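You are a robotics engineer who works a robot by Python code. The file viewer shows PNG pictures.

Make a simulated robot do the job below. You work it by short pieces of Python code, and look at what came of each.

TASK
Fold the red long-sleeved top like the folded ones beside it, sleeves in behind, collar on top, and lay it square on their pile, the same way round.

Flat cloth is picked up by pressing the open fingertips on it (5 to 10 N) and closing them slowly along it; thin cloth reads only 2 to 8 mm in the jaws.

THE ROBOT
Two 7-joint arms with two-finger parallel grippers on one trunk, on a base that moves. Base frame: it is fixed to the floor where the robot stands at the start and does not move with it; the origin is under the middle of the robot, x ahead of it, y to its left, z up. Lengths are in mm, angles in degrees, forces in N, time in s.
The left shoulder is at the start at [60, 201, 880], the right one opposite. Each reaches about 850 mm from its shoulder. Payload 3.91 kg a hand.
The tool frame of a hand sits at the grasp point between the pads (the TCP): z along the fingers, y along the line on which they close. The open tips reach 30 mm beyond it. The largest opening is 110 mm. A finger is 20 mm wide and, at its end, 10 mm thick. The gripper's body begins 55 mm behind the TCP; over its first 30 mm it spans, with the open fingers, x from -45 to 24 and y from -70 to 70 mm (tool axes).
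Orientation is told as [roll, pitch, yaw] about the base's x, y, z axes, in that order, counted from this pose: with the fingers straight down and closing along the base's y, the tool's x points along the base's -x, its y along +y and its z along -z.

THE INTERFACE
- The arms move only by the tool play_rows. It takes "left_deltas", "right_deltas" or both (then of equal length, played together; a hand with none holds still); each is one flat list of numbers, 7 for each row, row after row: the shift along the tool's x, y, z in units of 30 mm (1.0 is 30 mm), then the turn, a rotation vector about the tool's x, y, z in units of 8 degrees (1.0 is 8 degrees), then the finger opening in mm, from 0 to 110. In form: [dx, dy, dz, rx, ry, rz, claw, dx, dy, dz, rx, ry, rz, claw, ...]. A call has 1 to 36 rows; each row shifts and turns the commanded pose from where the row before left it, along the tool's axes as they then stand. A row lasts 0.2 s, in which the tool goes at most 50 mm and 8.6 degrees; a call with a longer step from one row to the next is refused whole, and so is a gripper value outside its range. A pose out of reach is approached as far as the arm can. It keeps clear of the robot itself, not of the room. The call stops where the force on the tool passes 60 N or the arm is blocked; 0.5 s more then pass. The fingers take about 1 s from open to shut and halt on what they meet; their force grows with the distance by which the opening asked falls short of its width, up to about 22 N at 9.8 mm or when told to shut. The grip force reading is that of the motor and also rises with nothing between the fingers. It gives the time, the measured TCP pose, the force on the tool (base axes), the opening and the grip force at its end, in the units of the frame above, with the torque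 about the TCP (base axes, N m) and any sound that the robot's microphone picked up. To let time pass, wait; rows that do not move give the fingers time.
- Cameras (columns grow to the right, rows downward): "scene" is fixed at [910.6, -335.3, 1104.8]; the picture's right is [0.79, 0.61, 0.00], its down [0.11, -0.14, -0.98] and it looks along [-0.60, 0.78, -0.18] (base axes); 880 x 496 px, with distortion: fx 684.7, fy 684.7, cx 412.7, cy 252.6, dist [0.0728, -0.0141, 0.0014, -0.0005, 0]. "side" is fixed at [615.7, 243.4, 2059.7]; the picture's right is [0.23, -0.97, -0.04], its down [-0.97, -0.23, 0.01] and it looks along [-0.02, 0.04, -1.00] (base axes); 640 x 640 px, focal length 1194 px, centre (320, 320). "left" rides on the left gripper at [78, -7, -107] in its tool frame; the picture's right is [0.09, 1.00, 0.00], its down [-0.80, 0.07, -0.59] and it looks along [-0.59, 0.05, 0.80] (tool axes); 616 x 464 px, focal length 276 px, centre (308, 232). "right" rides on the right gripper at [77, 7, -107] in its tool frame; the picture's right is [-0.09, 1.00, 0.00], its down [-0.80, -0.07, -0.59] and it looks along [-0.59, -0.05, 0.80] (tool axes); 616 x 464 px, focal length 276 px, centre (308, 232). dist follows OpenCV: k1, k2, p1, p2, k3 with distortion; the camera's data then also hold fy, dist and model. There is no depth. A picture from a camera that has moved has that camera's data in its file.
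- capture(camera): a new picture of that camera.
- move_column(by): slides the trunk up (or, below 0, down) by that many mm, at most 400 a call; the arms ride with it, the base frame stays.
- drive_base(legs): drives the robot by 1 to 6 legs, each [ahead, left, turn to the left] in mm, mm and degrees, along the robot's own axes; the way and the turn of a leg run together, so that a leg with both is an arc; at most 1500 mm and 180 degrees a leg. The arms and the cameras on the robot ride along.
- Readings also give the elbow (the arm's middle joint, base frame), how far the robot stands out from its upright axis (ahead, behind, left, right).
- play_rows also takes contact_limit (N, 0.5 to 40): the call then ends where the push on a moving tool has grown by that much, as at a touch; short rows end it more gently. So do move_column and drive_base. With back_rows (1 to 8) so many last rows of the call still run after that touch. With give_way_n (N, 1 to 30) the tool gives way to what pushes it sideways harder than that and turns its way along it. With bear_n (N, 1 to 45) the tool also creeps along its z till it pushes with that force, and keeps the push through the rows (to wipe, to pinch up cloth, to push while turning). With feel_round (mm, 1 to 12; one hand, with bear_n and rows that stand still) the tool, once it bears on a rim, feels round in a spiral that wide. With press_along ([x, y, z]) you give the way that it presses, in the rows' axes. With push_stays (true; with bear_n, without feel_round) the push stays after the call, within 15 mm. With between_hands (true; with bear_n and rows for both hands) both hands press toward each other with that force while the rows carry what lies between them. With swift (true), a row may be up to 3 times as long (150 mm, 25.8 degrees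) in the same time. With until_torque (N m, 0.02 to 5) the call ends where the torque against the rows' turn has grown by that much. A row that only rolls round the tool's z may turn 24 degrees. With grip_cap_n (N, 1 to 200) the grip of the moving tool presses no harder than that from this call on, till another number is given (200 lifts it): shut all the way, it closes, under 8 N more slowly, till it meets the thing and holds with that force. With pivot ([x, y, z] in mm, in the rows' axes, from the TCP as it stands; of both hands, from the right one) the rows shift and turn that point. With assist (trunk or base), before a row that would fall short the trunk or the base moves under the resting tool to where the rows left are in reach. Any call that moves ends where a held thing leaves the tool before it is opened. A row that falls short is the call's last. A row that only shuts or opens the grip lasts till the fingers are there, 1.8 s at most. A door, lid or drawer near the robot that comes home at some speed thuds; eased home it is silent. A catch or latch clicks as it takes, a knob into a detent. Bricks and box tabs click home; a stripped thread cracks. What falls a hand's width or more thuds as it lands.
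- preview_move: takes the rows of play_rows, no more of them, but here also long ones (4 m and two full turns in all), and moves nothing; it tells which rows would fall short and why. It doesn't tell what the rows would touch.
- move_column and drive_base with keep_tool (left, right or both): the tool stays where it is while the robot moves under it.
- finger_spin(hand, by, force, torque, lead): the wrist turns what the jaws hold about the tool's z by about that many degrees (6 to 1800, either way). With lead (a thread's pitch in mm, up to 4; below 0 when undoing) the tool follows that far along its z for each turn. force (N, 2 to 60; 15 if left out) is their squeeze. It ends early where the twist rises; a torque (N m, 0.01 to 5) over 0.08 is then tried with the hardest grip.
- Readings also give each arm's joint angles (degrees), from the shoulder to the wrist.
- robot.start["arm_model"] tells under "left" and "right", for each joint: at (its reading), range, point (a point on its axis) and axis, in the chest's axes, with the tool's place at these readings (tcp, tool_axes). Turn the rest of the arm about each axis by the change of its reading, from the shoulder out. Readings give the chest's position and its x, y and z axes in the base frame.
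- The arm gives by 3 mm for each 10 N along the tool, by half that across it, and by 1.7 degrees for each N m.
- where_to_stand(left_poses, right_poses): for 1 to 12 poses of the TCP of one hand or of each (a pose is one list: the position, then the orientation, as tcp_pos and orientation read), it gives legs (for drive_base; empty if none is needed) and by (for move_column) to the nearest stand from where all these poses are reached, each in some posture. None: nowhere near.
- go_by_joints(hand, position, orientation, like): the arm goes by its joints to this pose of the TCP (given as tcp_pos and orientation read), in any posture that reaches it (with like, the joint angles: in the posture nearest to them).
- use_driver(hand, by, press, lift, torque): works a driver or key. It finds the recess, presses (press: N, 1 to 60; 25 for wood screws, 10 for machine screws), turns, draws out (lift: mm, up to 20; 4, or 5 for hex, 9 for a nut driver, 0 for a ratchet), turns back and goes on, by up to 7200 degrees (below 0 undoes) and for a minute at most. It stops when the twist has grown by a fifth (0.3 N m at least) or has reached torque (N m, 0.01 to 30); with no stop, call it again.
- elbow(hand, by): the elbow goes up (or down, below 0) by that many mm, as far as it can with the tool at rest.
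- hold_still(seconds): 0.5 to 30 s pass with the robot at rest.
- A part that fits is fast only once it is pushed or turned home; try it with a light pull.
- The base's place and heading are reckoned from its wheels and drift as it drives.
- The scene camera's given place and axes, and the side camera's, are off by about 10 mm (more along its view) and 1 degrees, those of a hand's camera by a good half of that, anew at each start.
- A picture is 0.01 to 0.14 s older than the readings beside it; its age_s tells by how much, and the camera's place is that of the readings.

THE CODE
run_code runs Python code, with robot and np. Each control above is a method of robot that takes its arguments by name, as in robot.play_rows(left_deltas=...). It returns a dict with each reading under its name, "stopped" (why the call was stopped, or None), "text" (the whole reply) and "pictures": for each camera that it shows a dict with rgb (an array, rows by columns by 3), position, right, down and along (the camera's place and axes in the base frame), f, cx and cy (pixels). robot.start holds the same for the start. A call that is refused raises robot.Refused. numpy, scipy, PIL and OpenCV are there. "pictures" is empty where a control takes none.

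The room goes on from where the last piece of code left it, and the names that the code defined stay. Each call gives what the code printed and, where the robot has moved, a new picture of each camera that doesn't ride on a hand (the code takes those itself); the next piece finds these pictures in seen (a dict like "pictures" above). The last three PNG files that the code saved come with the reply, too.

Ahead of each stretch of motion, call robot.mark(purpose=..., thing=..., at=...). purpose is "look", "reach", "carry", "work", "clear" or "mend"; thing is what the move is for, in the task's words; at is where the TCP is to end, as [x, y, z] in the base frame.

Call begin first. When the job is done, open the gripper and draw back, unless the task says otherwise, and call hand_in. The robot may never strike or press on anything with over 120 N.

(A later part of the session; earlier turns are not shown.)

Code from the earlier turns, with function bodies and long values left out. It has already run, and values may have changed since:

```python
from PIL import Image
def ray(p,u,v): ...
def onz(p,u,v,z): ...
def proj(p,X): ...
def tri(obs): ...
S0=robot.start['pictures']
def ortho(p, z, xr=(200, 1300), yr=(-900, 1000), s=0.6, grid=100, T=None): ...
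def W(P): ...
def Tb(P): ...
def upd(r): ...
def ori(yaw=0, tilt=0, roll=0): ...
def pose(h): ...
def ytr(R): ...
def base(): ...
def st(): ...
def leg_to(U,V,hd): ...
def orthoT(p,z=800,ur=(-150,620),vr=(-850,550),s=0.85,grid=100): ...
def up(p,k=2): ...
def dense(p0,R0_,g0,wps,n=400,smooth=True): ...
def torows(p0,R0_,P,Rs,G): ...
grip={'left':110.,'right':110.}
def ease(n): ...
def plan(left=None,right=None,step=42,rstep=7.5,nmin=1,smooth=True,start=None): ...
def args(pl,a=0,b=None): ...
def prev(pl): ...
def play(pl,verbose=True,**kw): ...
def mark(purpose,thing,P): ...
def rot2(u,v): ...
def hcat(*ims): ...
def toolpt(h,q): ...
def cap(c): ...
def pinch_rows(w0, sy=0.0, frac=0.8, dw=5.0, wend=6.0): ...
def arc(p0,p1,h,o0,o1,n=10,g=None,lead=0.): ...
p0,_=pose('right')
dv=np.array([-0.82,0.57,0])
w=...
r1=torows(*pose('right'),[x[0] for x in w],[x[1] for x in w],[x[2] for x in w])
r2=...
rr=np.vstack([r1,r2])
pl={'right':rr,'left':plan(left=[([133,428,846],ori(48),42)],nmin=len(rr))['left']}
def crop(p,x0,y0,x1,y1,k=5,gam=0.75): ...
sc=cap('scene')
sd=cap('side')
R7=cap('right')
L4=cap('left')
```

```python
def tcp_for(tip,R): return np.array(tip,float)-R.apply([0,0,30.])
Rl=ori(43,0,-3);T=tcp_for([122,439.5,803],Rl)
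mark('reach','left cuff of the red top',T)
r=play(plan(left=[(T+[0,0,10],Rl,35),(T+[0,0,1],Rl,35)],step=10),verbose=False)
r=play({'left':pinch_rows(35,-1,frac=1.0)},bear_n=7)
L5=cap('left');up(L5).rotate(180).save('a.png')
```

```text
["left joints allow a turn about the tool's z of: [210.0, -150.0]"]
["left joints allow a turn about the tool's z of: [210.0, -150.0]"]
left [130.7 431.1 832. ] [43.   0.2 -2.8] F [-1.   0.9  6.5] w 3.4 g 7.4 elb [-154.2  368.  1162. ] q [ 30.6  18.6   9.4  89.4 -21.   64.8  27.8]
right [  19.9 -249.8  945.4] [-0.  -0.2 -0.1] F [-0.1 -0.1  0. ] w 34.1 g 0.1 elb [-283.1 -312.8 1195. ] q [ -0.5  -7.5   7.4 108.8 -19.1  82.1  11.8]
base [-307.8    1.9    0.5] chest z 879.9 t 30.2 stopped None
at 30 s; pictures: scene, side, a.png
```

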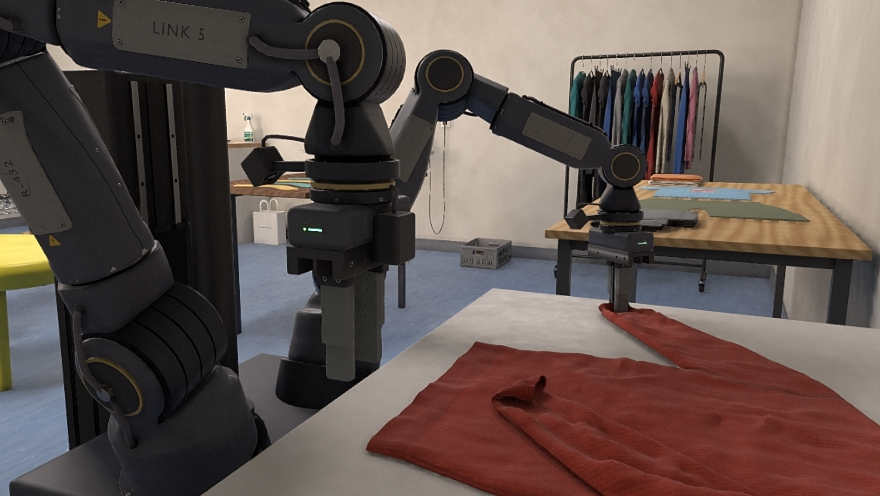

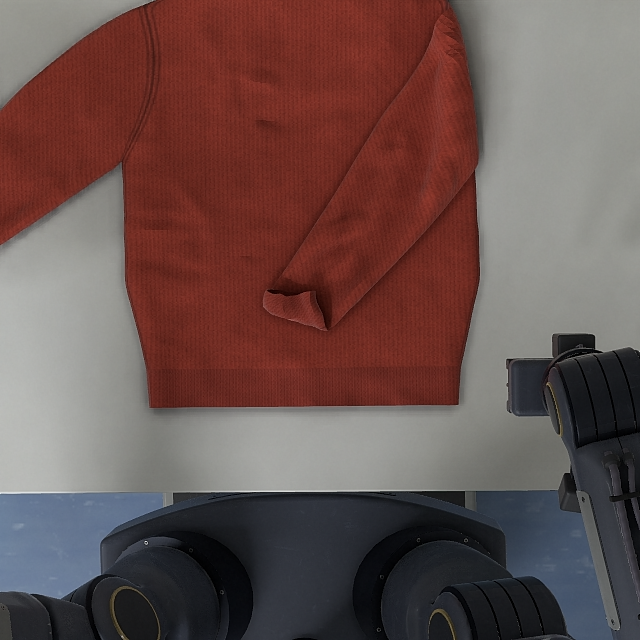

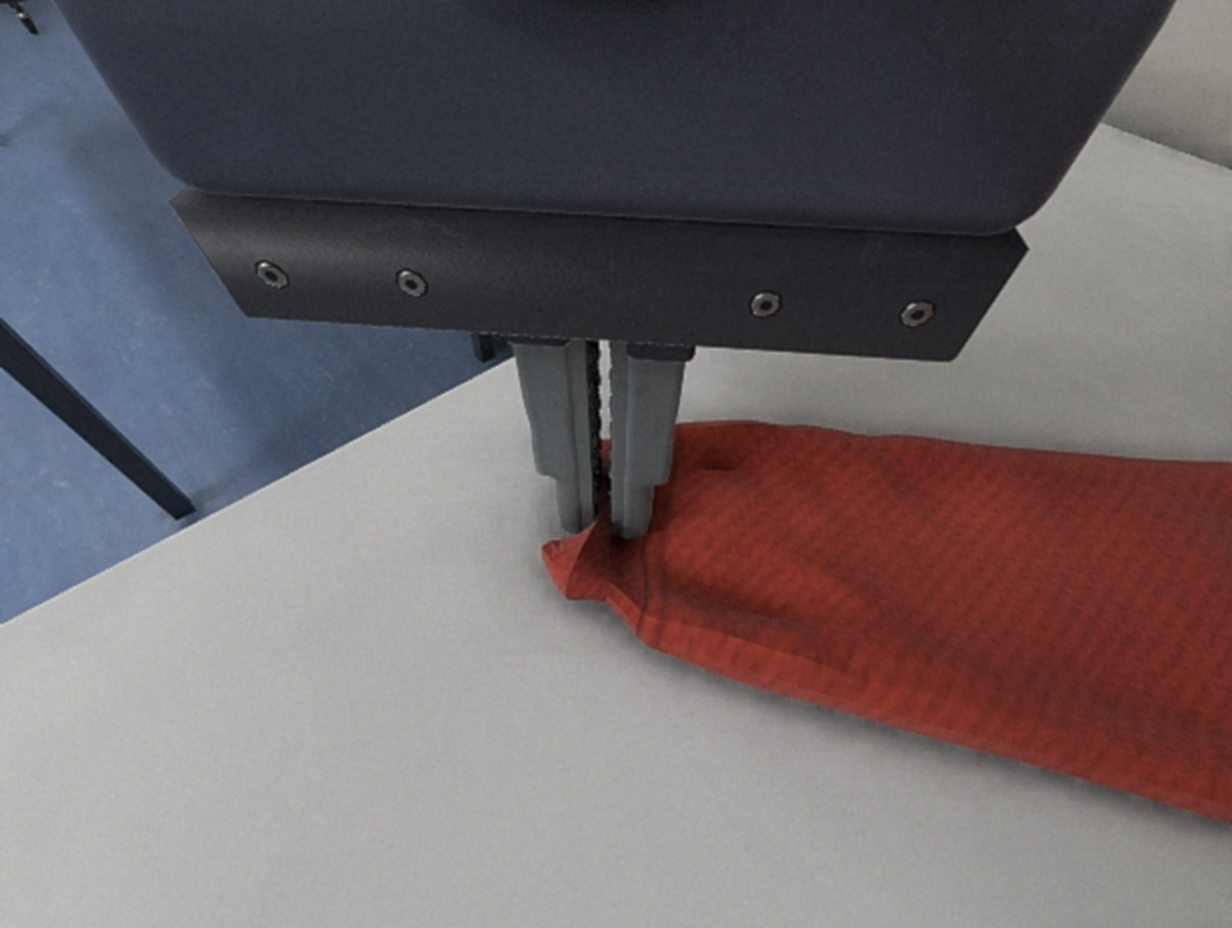

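```python
def px2T(u,v,z=805,p=None): return Tb(onz(p or S0['side'],u,v,z))
print([px2T(*q,z=820) for q in[(266,291),(315,291),(265,312),(327,331)]],px2T(122,162),px2T(478,170))
Ro=ori(-17)
mark('mend','curled right cuff',[48,32,840])
pl=plan(right=[([110,-90,905],ori(-12),22),([150,-2,856],Ro,22),([146,2,839],Ro,22)])
s={'right':(np.array([146,2,839.]),Ro)};grip['right']=22
r2=plan(right=[([48,32,839],Ro,22)],step=14,start=s)['right']
r3=plan(right=[([32,34,865],Ro,24),([15,-40,915],ori(-10),30),([25,-270,915],ori(0),36)],start={'right':(np.array([48,32,839.]),Ro)})['right']
pl={'right':np.vstack([pl['right'],r2,r3])};prev(pl)
r=play(pl)
sc=cap('scene');sd=cap('side')
hcat(crop(sc,440,345,580,445),crop(sd,230,265,350,365)).save('a.png')
```

```text
[array([121.8,  37.7, 820. ]), array([121.5, -13.3, 820. ]), array([100. ,  38.9, 820. ]), array([ 79.8, -25.5, 820. ])] [259.3 190.7 805. ] [ 246.7 -183.8  805. ]
30 rows: every row is in reach
["right joints allow a turn about the tool's z of: [160.0, -180.0]"]
left [131.  430.9 832. ] [43.   0.2 -2.8] F [-0.6  1.1  6.8] w 3.4 g 7.4 elb [-154.2  368.  1162. ] q [ 30.6  18.6   9.4  89.3 -21.   64.8  27.8]
right [  24.6 -270.6  914.6] [-0.2 -0.1 -0. ] F [-0.1  0.   0.1] w 36.3 g 0.1 elb [-276.1 -313.5 1195. ] q [ -1.7  -6.3   0.3 111.9 -20.6  76.    8.3]
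base [-307.8    1.9    0.5] chest z 880.0 t 36.8 stopped None
at 37 s; pictures: scene, side, a.png
```

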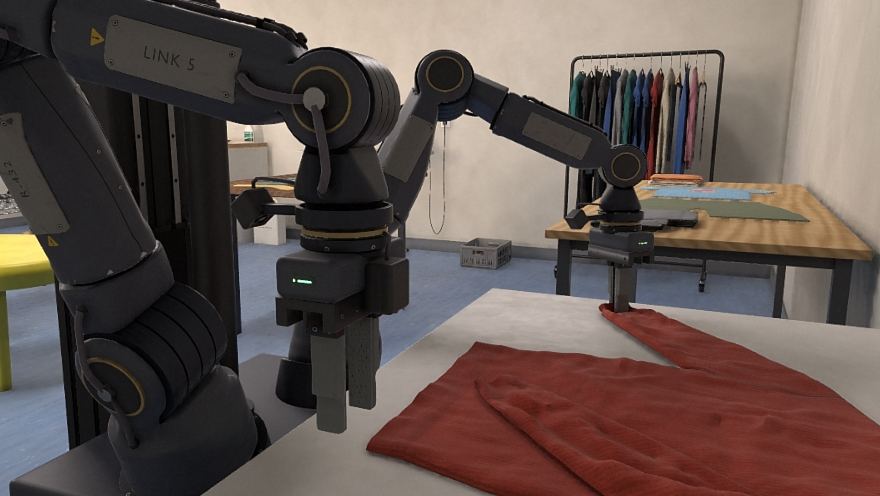

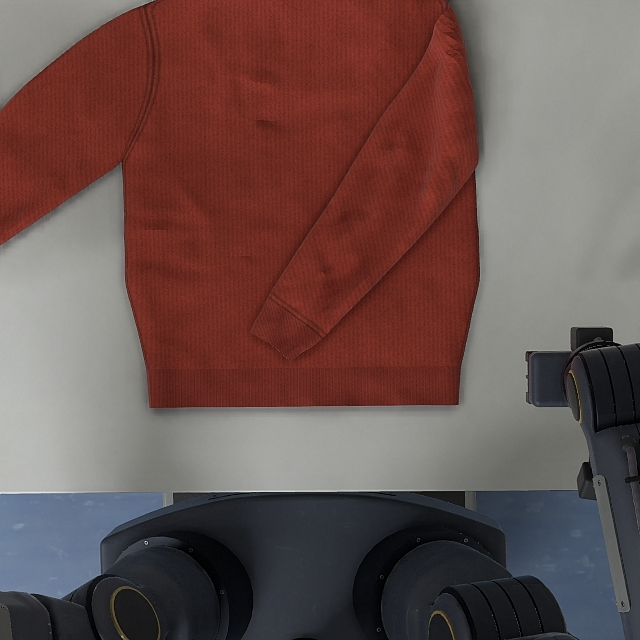

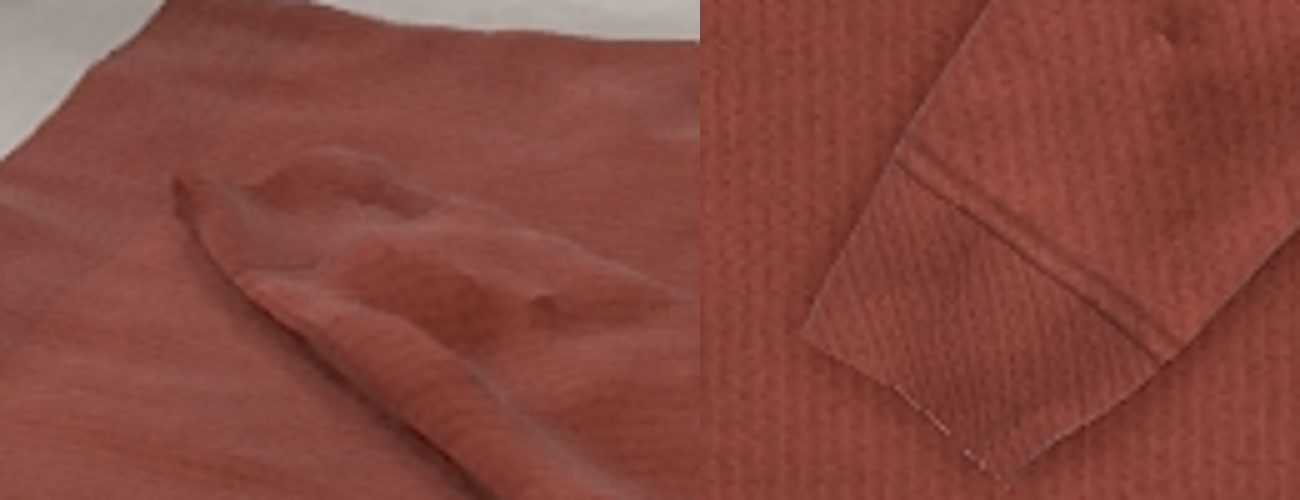

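```python
def tip(h):
    p,R=pose(h);return p+R.apply([0,0,30.])
def arct(t0,t1,h,o0,o1,n=12,g=None,lead=0.):
    return [(tcp_for(p,R),R,g_) for p,R,g_ in arc(t0,t1,h,o0,o1,n,g,lead)]
w=arct(tip('left'),[86,2,823],150,[43,0,-3],[-52,0,35],lead=.45)
pl=plan(left=w,step=30);prev(pl)
mark('work','left sleeve of the red top',w[-1][0])
r=play(pl)
L6=cap('left');up(L6).rotate(180).save('a.png')
```

```text
23 rows: every row is in reach
["left joints allow a turn about the tool's z of: [220.0, -140.0]"]
left [ 72.2  -9.2 845.9] [-52.    0.   34.9] F [0.5 1.1 1.1] w 3.1 g 6.8 elb [ -52.3  194.9 1157. ] q [-29.1  40.7  34.8 106.9 -65.4  83.8  40.3]
right [  24.8 -271.   914.3] [-0.2 -0.1 -0. ] F [ 0.1 -0.1 -0.1] w 36.3 g 0.1 elb [-276.1 -313.5 1195. ] q [ -1.8  -6.3   0.4 111.9 -20.6  76.1   8.4]
base [-307.8    1.9    0.5] chest z 879.4 t 42.6 stopped None
at 43 s; pictures: scene, side, a.png
```

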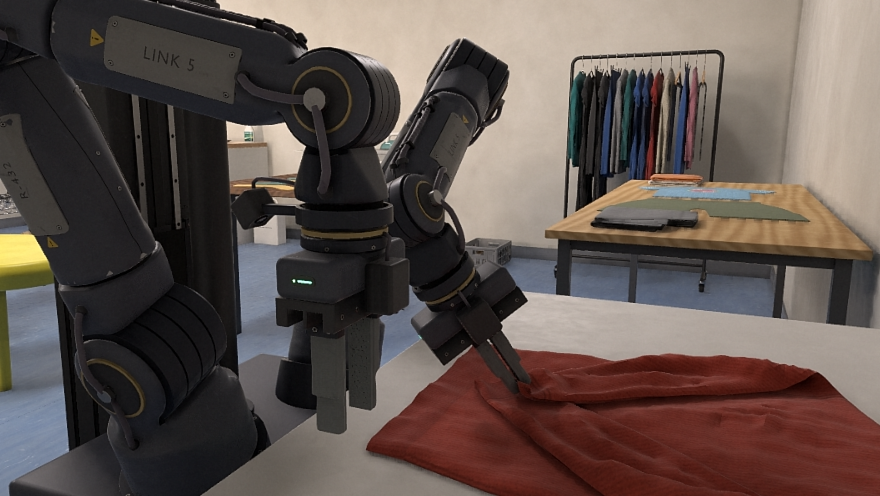

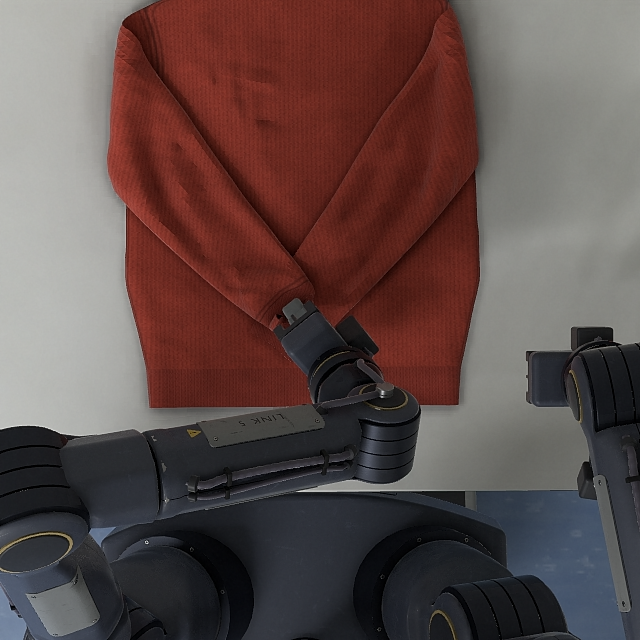

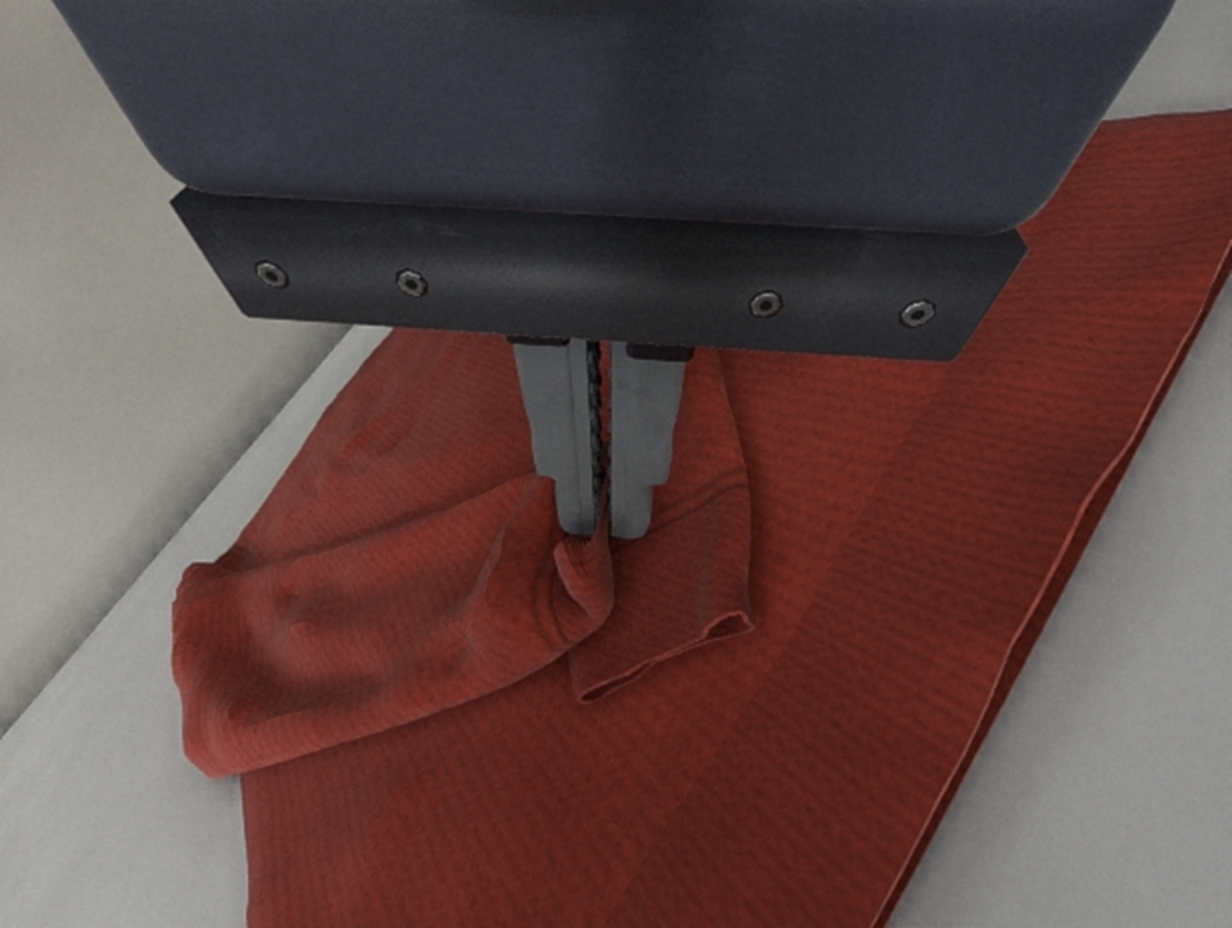

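```python
Rl=ori(-52,0,35)
w=[(tcp_for([78,-9,840],Rl),Rl),(tcp_for([66,-24,836],Rl),Rl),(tcp_for([63,-28,821],Rl),Rl)]
mark('work','left sleeve of the red top',w[-1][0])
r=play(plan(left=w,step=14))
L7=cap('left');up(L7).rotate(180).save('a.png')
```

```text
["left joints allow a turn about the tool's z of: [220.0, -140.0]"]
left [ 50.1 -38.4 845.8] [-52.    0.   34.9] F [1.  1.4 1.1] w 3.1 g 7.4 elb [ -52.6  168.3 1155. ] q [-34.4  43.5  34.9 104.6 -63.4  86.1  43.7]
right [  25.  -271.1  914.2] [-0.2 -0.1  0.1] F [0. 0. 0.] w 36.3 g 0.1 elb [-276.1 -313.5 1195. ] q [ -1.8  -6.3   0.4 111.9 -20.6  76.1   8.4]
base [-307.8    1.9    0.5] chest z 879.4 t 44.2 stopped None
at 44 s; pictures: scene, side, a.png
```

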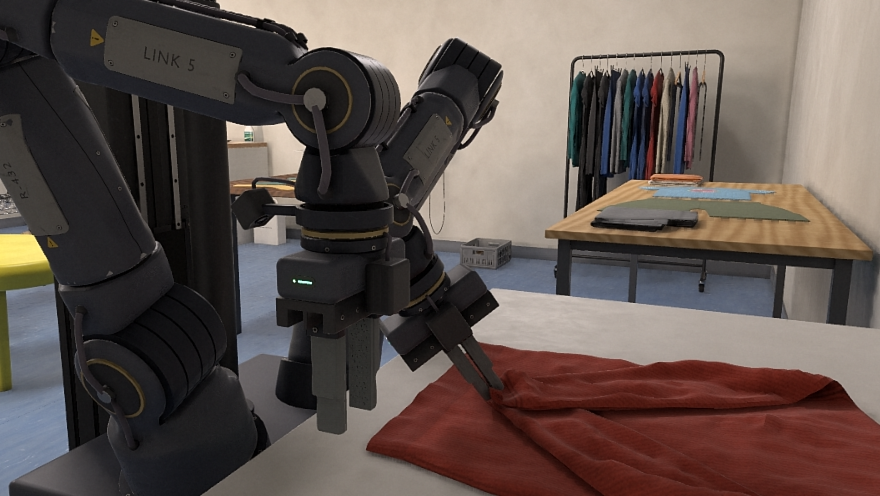

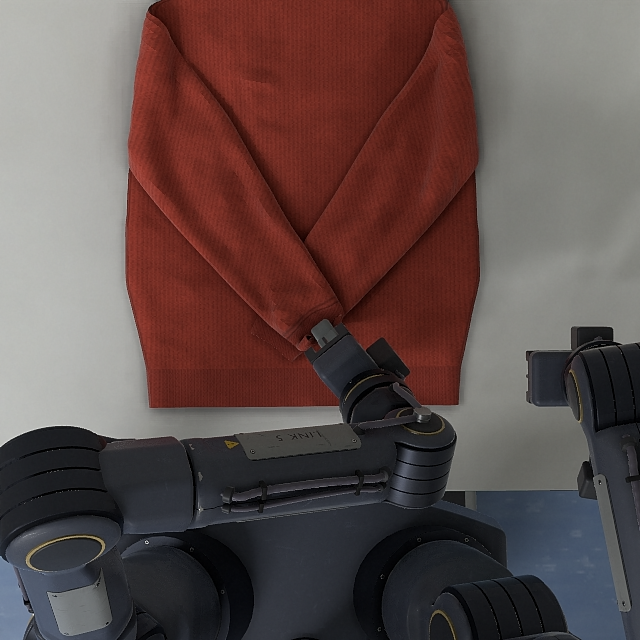

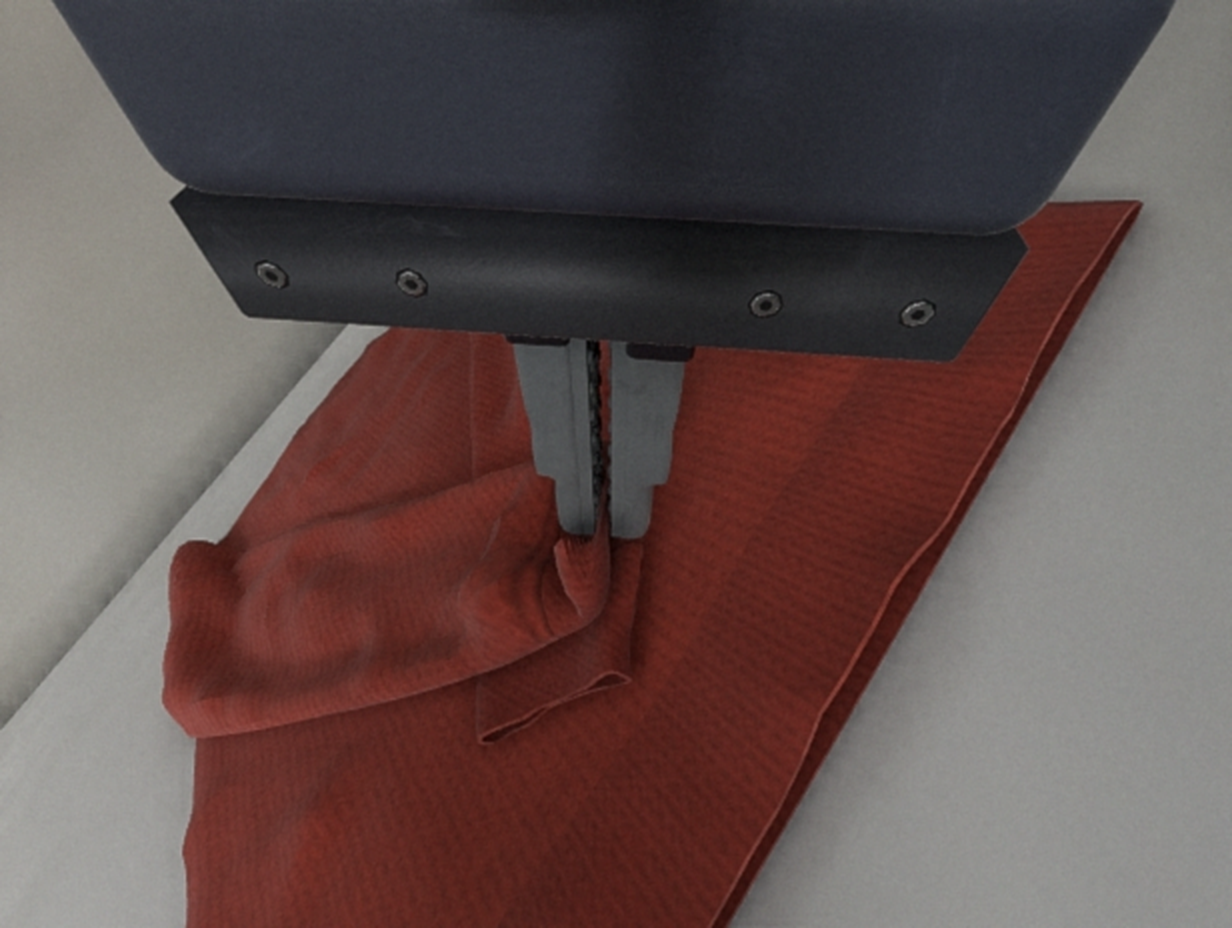

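```python
t0=tip('left');dv=np.array([-0.78,-0.62,0]);Rl=ori(-52,0,35)
tw=[(t0+dv*1,12),(t0+dv*3+[0,0,1],18),(t0+dv*10+[0,0,1],18),(t0+dv*22+[0,0,3],18),(t0+dv*34+[0,0,14],18)]
P=[tcp_for(t,Rl) for t,g in tw]
r1=torows(*pose('left'),P,[Rl]*len(P),[g for t,g in tw]);grip['left']=18
Rf=ori(0,35,3)
r2=plan(left=[(tcp_for(t0+dv*30+[0,0,60],Rl),ori(-45,5,28),22),(tcp_for([200,-70,905],ori(-15,25,10)),ori(-15,25,10),36),(tcp_for([350,-160,865],Rf),Rf,44)],start={'left':(P[-1],Rl)})['left']
pl={'left':np.vstack([r1,r2])};prev(pl)
mark('reach','right shoulder of the red top',tcp_for([350,-160,865],Rf))
r=play(pl)
L8=cap('left');hcat(orthoT(L8,z=810,ur=(280,480),vr=(-260,-60),s=3.2,grid=20),up(L8,1).rotate(180)).save('a.png')
```

```text
18 rows: every row is in reach
["left joints allow a turn about the tool's z of: [230.0, -120.0]"]
left [ 333.2 -161.6  890.4] [ 0.1 35.1  3.1] F [0.7 0.  1. ] w 43.1 g 0.1 elb [  15.8   69.2 1045. ] q [-35.9  71.5  25.2  34.5 -67.3  73.4  55.7]
right [  24.7 -271.1  914.3] [-0.2 -0.   0. ] F [0.1 0.2 0. ] w 36.3 g 0.1 elb [-277.1 -313.3 1195. ] q [ -1.8  -6.4   0.5 112.1 -20.6  76.1   8.5]
base [-307.8    1.9    0.5] chest z 879.9 t 48.3 stopped None
at 48 s; pictures: scene, side, a.png
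```

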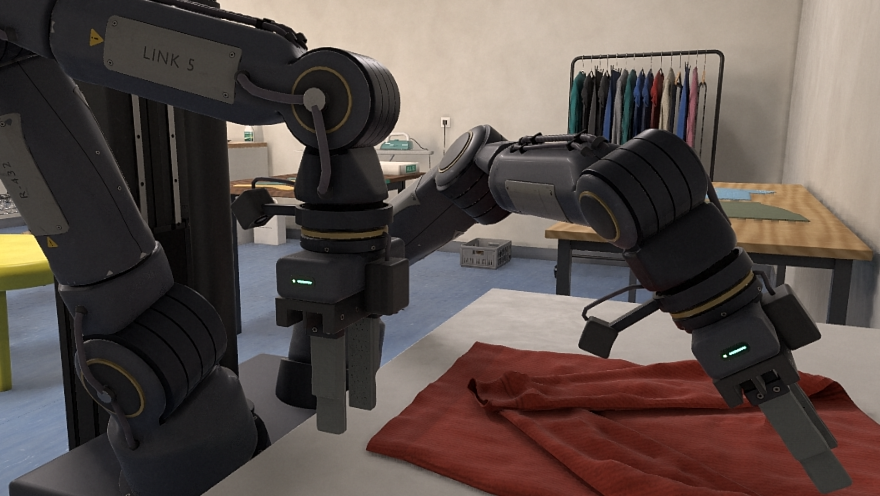

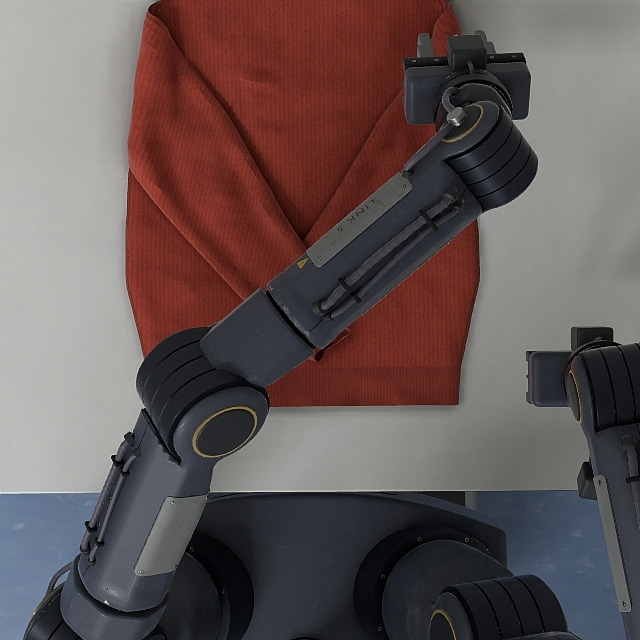

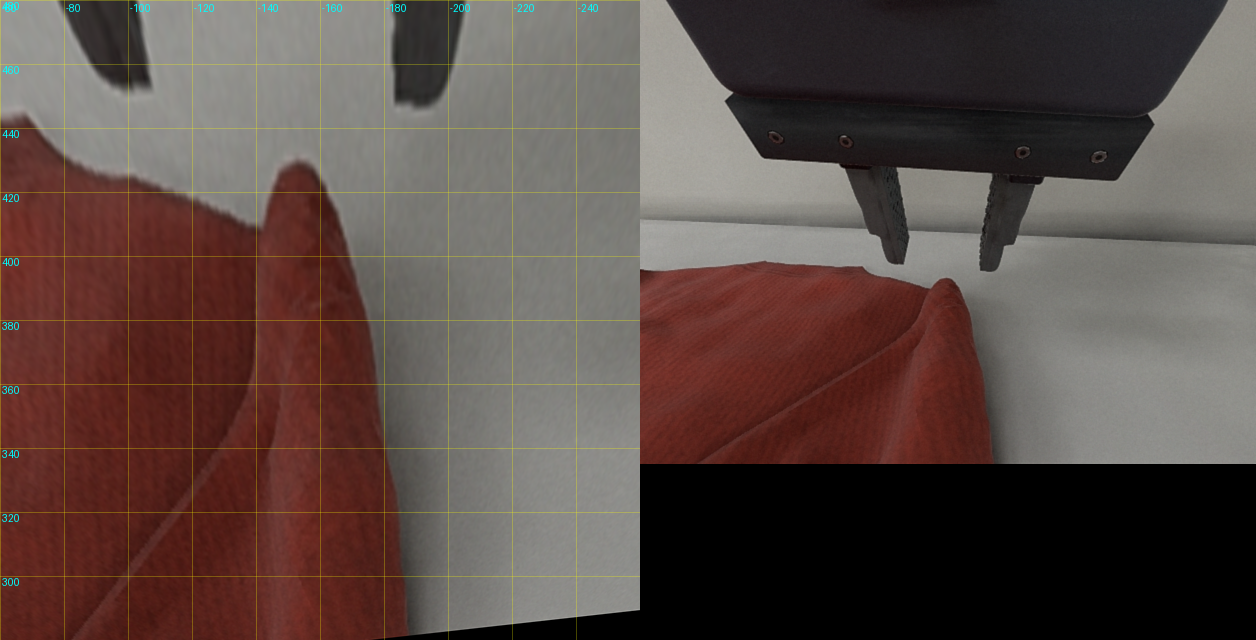

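```python
print([px2T(*q,z=804) for q in[(459,404),(461,370),(470,333),(480,283),(478,200)]])
Rf=ori(0,32,4);Rn=ori(-6,0,3)
tf=np.array([366,-167,812.]);tn=np.array([75,-163,804.])
pl=plan(left=[(tcp_for(tf+[0,0,18],Rf),Rf,40),(tcp_for(tf,Rf),Rf,40)],right=[(tcp_for(tn+[-8,-12,35],Rn),Rn,36),(tcp_for(tn,Rn),Rn,36)],step=25)
grip0=dict(grip)
# preview including the fold
sL=(tcp_for(tf,Rf),Rf);sR=(tcp_for(tn,Rn),Rn)
pl2=plan(left=arct(tf,[366,-45,822],45,[0,32,4],[0,27,-30]),right=arct(tn,[75,-42,816],48,[-6,0,3],[6,0,-28]),start={'left':sL,'right':sR})
prev({h:np.vstack([pl[h],pl2[h]]) for h in pl})
```

```text
[array([   2.1, -162.9,  804. ]), array([  37.8, -165.2,  804. ]), array([  76.5, -174.8,  804. ]), array([ 128.8, -185.4,  804. ]), array([ 215.5, -183.7,  804. ])]
16 rows: every row is in reach
at 48 s; pictures: scene, side
```

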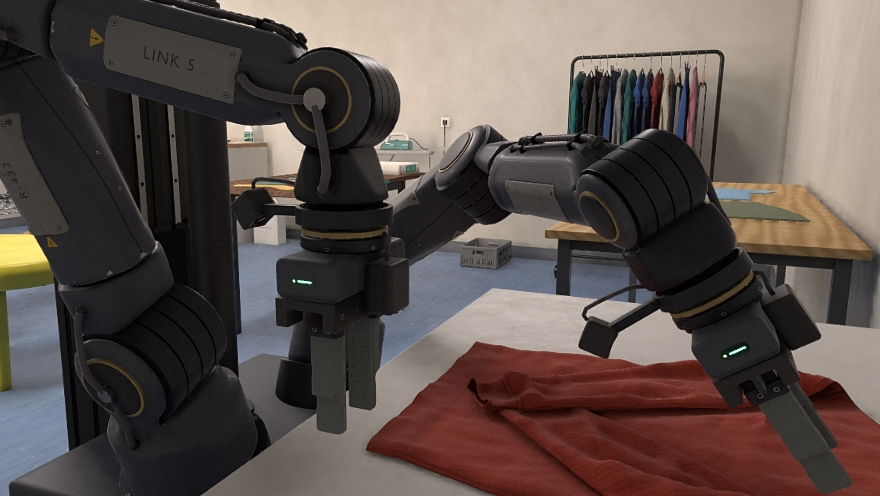

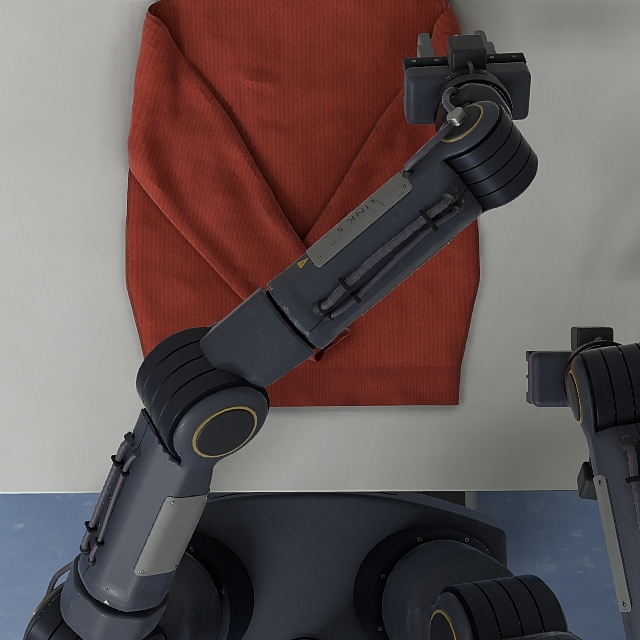

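```python
Rf=ori(0,32,4);Rn=ori(-6,22,3)
tf=np.array([366,-167,813.]);tn=np.array([76,-162,808.])
pl=plan(left=[(tcp_for(tf+[0,0,18],Rf),Rf,40),(tcp_for(tf,Rf),Rf,40)],right=[(tcp_for(tn+[-8,-10,30],Rn),Rn,36),(tcp_for(tn,Rn),Rn,36)],step=25)
prev(pl)
mark('reach','right side of the red top',tcp_for(tn,Rn))
r=play(pl)
L9=cap('left');R9=cap('right');hcat(up(L9,1).rotate(180),up(R9,1).rotate(180)).save('a.png')
```

```text
8 rows: every row is in reach
["left joints allow a turn about the tool's z of: [220.0, -120.0]", "right joints allow a turn about the tool's z of: [120.0, -220.0]"]
left [ 349.5 -169.3  838.5] [-0.1 32.   3.5] F [0.4 0.4 1. ] w 40.3 g 0.0 elb [  27.1   47.9 1004. ] q [-35.7  79.7  24.9  25.7 -65.5  73.1  51.6]
right [  64.9 -162.   837.1] [-6.1 21.8  3.4] F [-0.3 -0.4  0.6] w 36.3 g 0.1 elb [-230.3 -311.3 1198. ] q [ -7.2   1.4  12.1 130.7 -41.2  39.3  51.9]
base [-307.8    1.9    0.5] chest z 879.9 t 51.0 stopped None
at 51 s; pictures: scene, side, a.png
```

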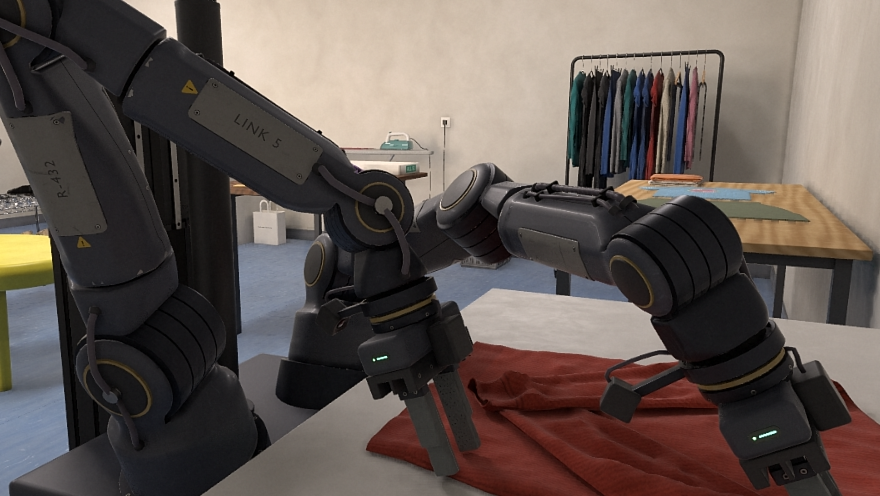

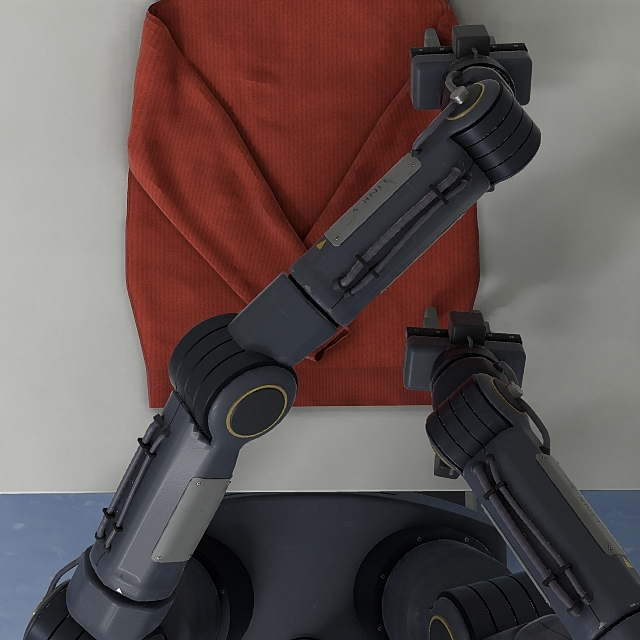

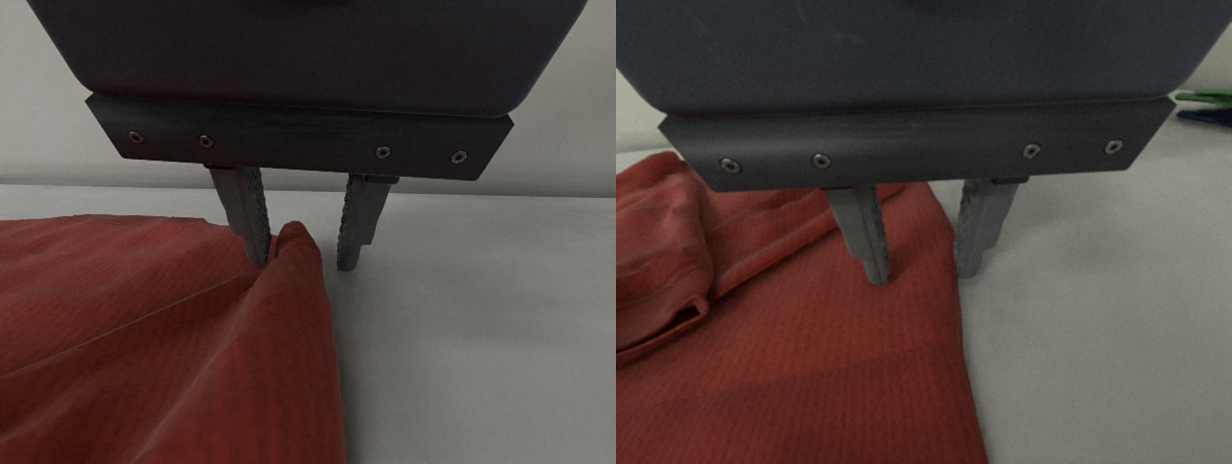

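```python
def pinch2(w0,sy,frac=1.0,n=6,wend=5.,pre=2,post=3):
    rows=[[0,0,0,0,0,0,w0]]*pre
    for i in range(1,n+1):
        w=w0+(wend-w0)*i/n
        rows.append([0,sy*frac*(w0-wend)/2/n/30,0,0,0,0,w if i<n else 0.])
    return np.array(rows+[[0,0,0,0,0,0,0.]]*post,float)
r=play({'left':pinch2(40,+1,0.9),'right':pinch2(36,+1,1.0)},bear_n=7)
L9=cap('left');R9=cap('right');hcat(crop(L9,170,100,450,330,2).rotate(180),crop(R9,170,100,450,330,2).rotate(180)).save('a.png')
print(tip('left'),tip('right'))
```

```text
["left joints allow a turn about the tool's z of: [220.0, -120.0]", "right joints allow a turn about the tool's z of: [110.0, -230.0]"]
left [ 354.3 -153.5  833.2] [-0.1 32.3  3.6] F [-1.  -0.4  8.5] w 4.0 g 21.8 elb [  32.1   64.2 1011. ] q [-33.4  77.5  24.2  30.7 -65.7  70.7  53. ]
right [  69.1 -145.5  833.3] [-6.  22.2  3.1] F [-0.6 -0.9  7.2] w 4.0 g 18.8 elb [-212.1 -308.5 1198. ] q [ -9.2   4.5  13.2 130.  -44.6  39.4  58. ]
base [-307.9    1.9    0.5] chest z 880.0 t 53.9 stopped None
[ 370.3 -151.6  807.9] [  80.5 -145.1  805.6]
at 54 s; pictures: scene, side, a.png
```

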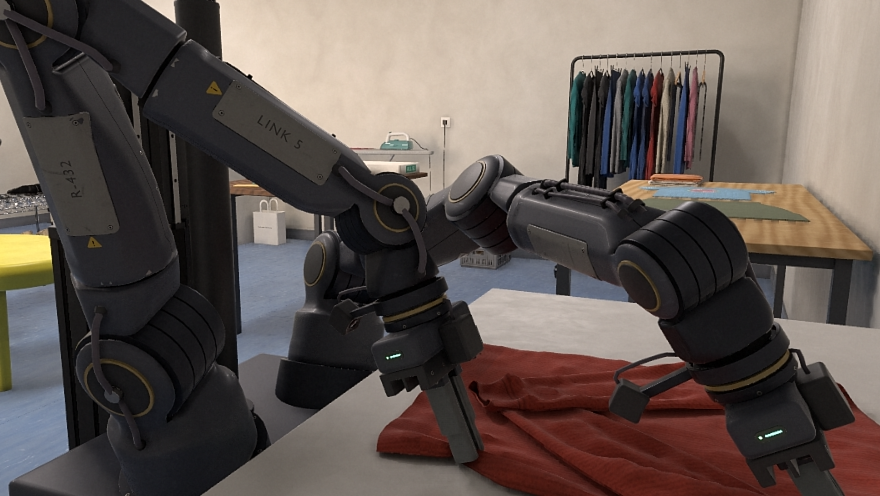

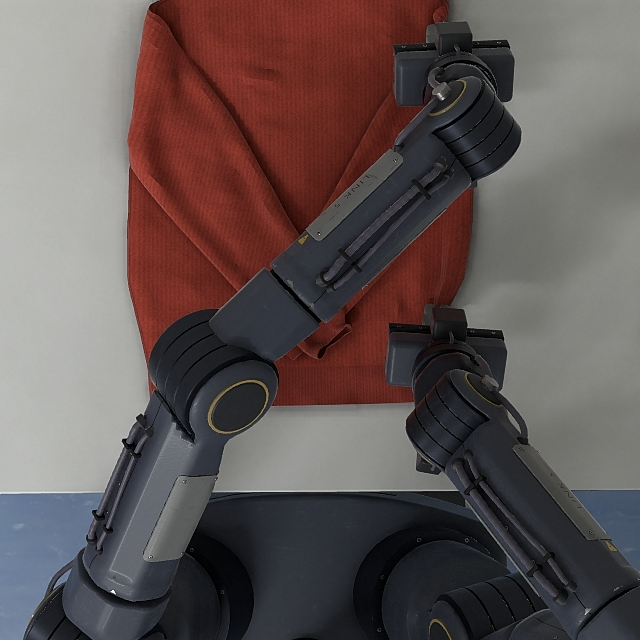

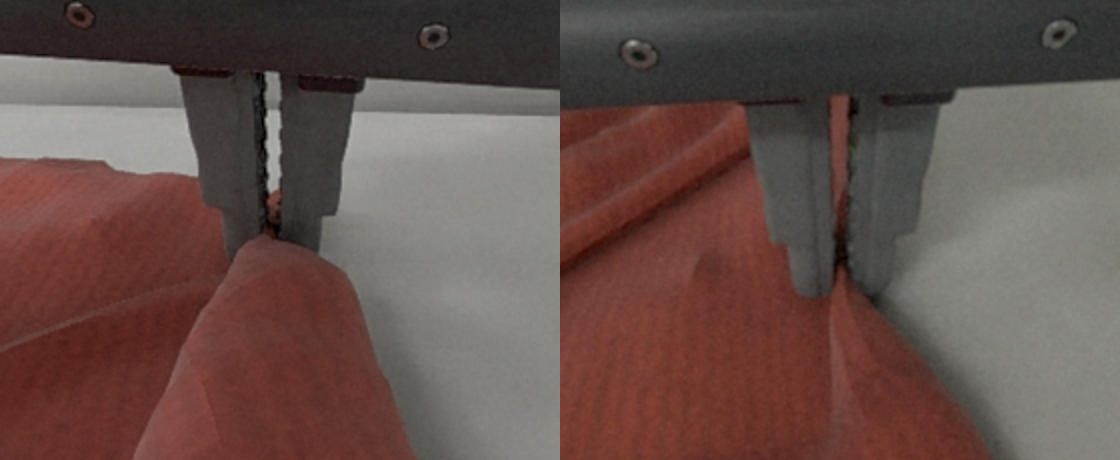

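```python
wl=arct(tip('left'),[371,-48,826],42,[0,32,4],[0,27,-28],lead=.15);wr=arct(tip('right'),[79,-48,821],44,[-6,22,3],[2,25,-20],lead=.15)
pl=plan(left=wl,right=wr,step=16,rstep=4);prev(pl)
mark('work','right side of the red top',wr[-1][0])
r=play(pl)
L9=cap('left');R9=cap('right');hcat(up(L9,1).rotate(180),up(R9,1).rotate(180)).save('a.png')
```

```text
14 rows: every row is in reach
["left joints allow a turn about the tool's z of: [210.0, -190.0]", "right joints allow a turn about the tool's z of: [90.0, -270.0]"]
left [358.9 -32.9 847. ] [  0.1  26.5 -27.8] F [ 0.9 -1.4  0.2] w 4.0 g 22.1 elb [  45.7  271.9 1039. ] q [  0.8  59.8  44.2  62.5 -48.8  47.5  33.3]
right [ 66.3 -37.4 844.1] [  2.1  24.9 -19.6] F [ 0.3 -0.6  0.8] w 3.7 g 18.3 elb [-106.9 -218.9 1190. ] q [-32.3  27.8  20.4 116.  -57.4  71.1  87. ]
base [-307.8    1.9    0.5] chest z 880.0 t 57.7 stopped None
at 58 s; pictures: scene, side, a.png
```

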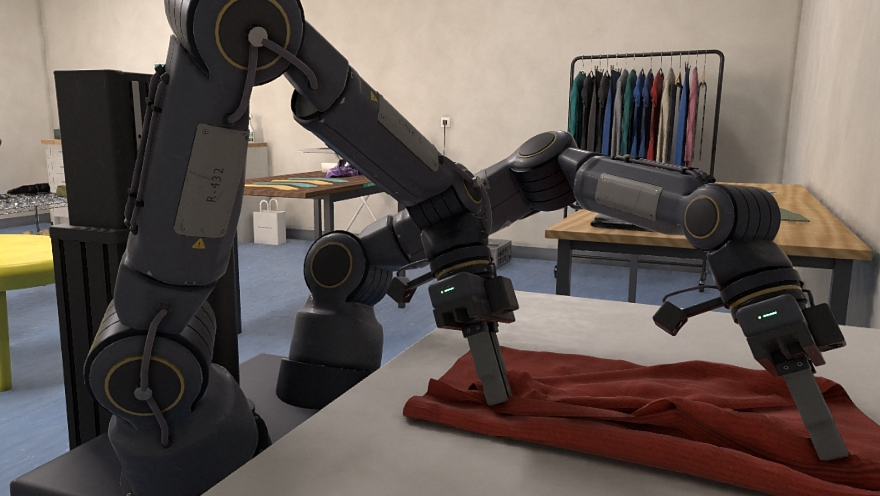

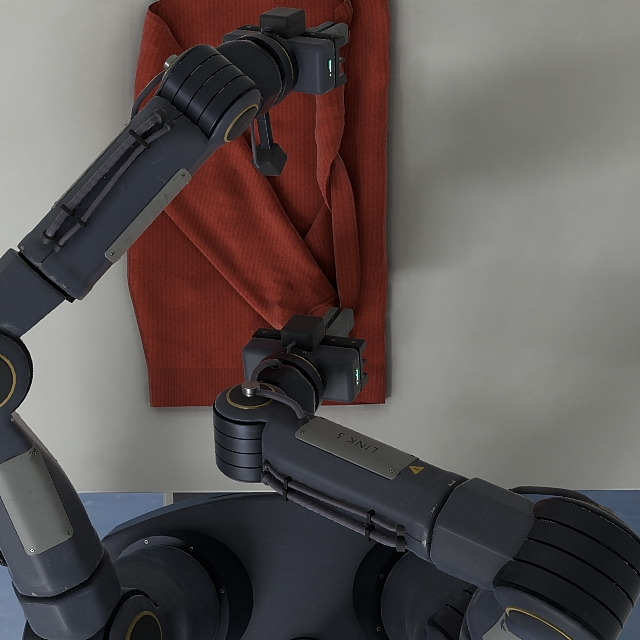

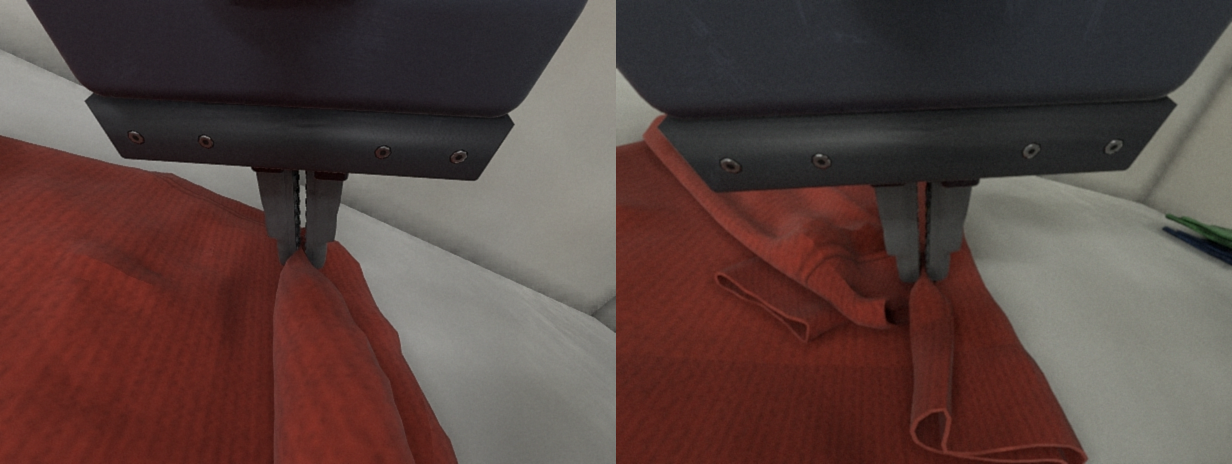

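```python
Rf=ori(0,27,-28);Rn=ori(2,25,-20)
wl=[(tcp_for([371,-58,835],Rf),Rf),(tcp_for([371,-70,833],Rf),Rf),(tcp_for([371,-67,824],Rf),Rf)]
wr=[(tcp_for([79,-58,830],Rn),Rn),(tcp_for([79,-72,828],Rn),Rn),(tcp_for([79,-69,819],Rn),Rn)]
mark('work','right side of the red top',wr[-1][0])
r=play(plan(left=wl,right=wr,step=10))
L9=cap('left');R9=cap('right');hcat(up(L9,1).rotate(180),up(R9,1).rotate(180)).save('a.png')
```

```text
["left joints allow a turn about the tool's z of: [210.0, -190.0]", "right joints allow a turn about the tool's z of: [90.0, -270.0]"]
left [358.5 -54.2 848.1] [  0.3  27.1 -28. ] F [ 0.6 -1.3  0.4] w 4.0 g 22.2 elb [  48.9  255.7 1039. ] q [ -2.1  60.7  42.8  61.3 -49.3  46.7  35. ]
right [ 66.6 -59.6 844.5] [  2.1  25.1 -20.4] F [ 0.2 -0.1  0.7] w 3.7 g 17.9 elb [-116.3 -232.1 1193. ] q [-30.7  25.1  19.5 118.6 -58.1  70.   85.8]
base [-307.8    1.9    0.5] chest z 880.0 t 59.9 stopped None
at 60 s; pictures: scene, side, a.png
```

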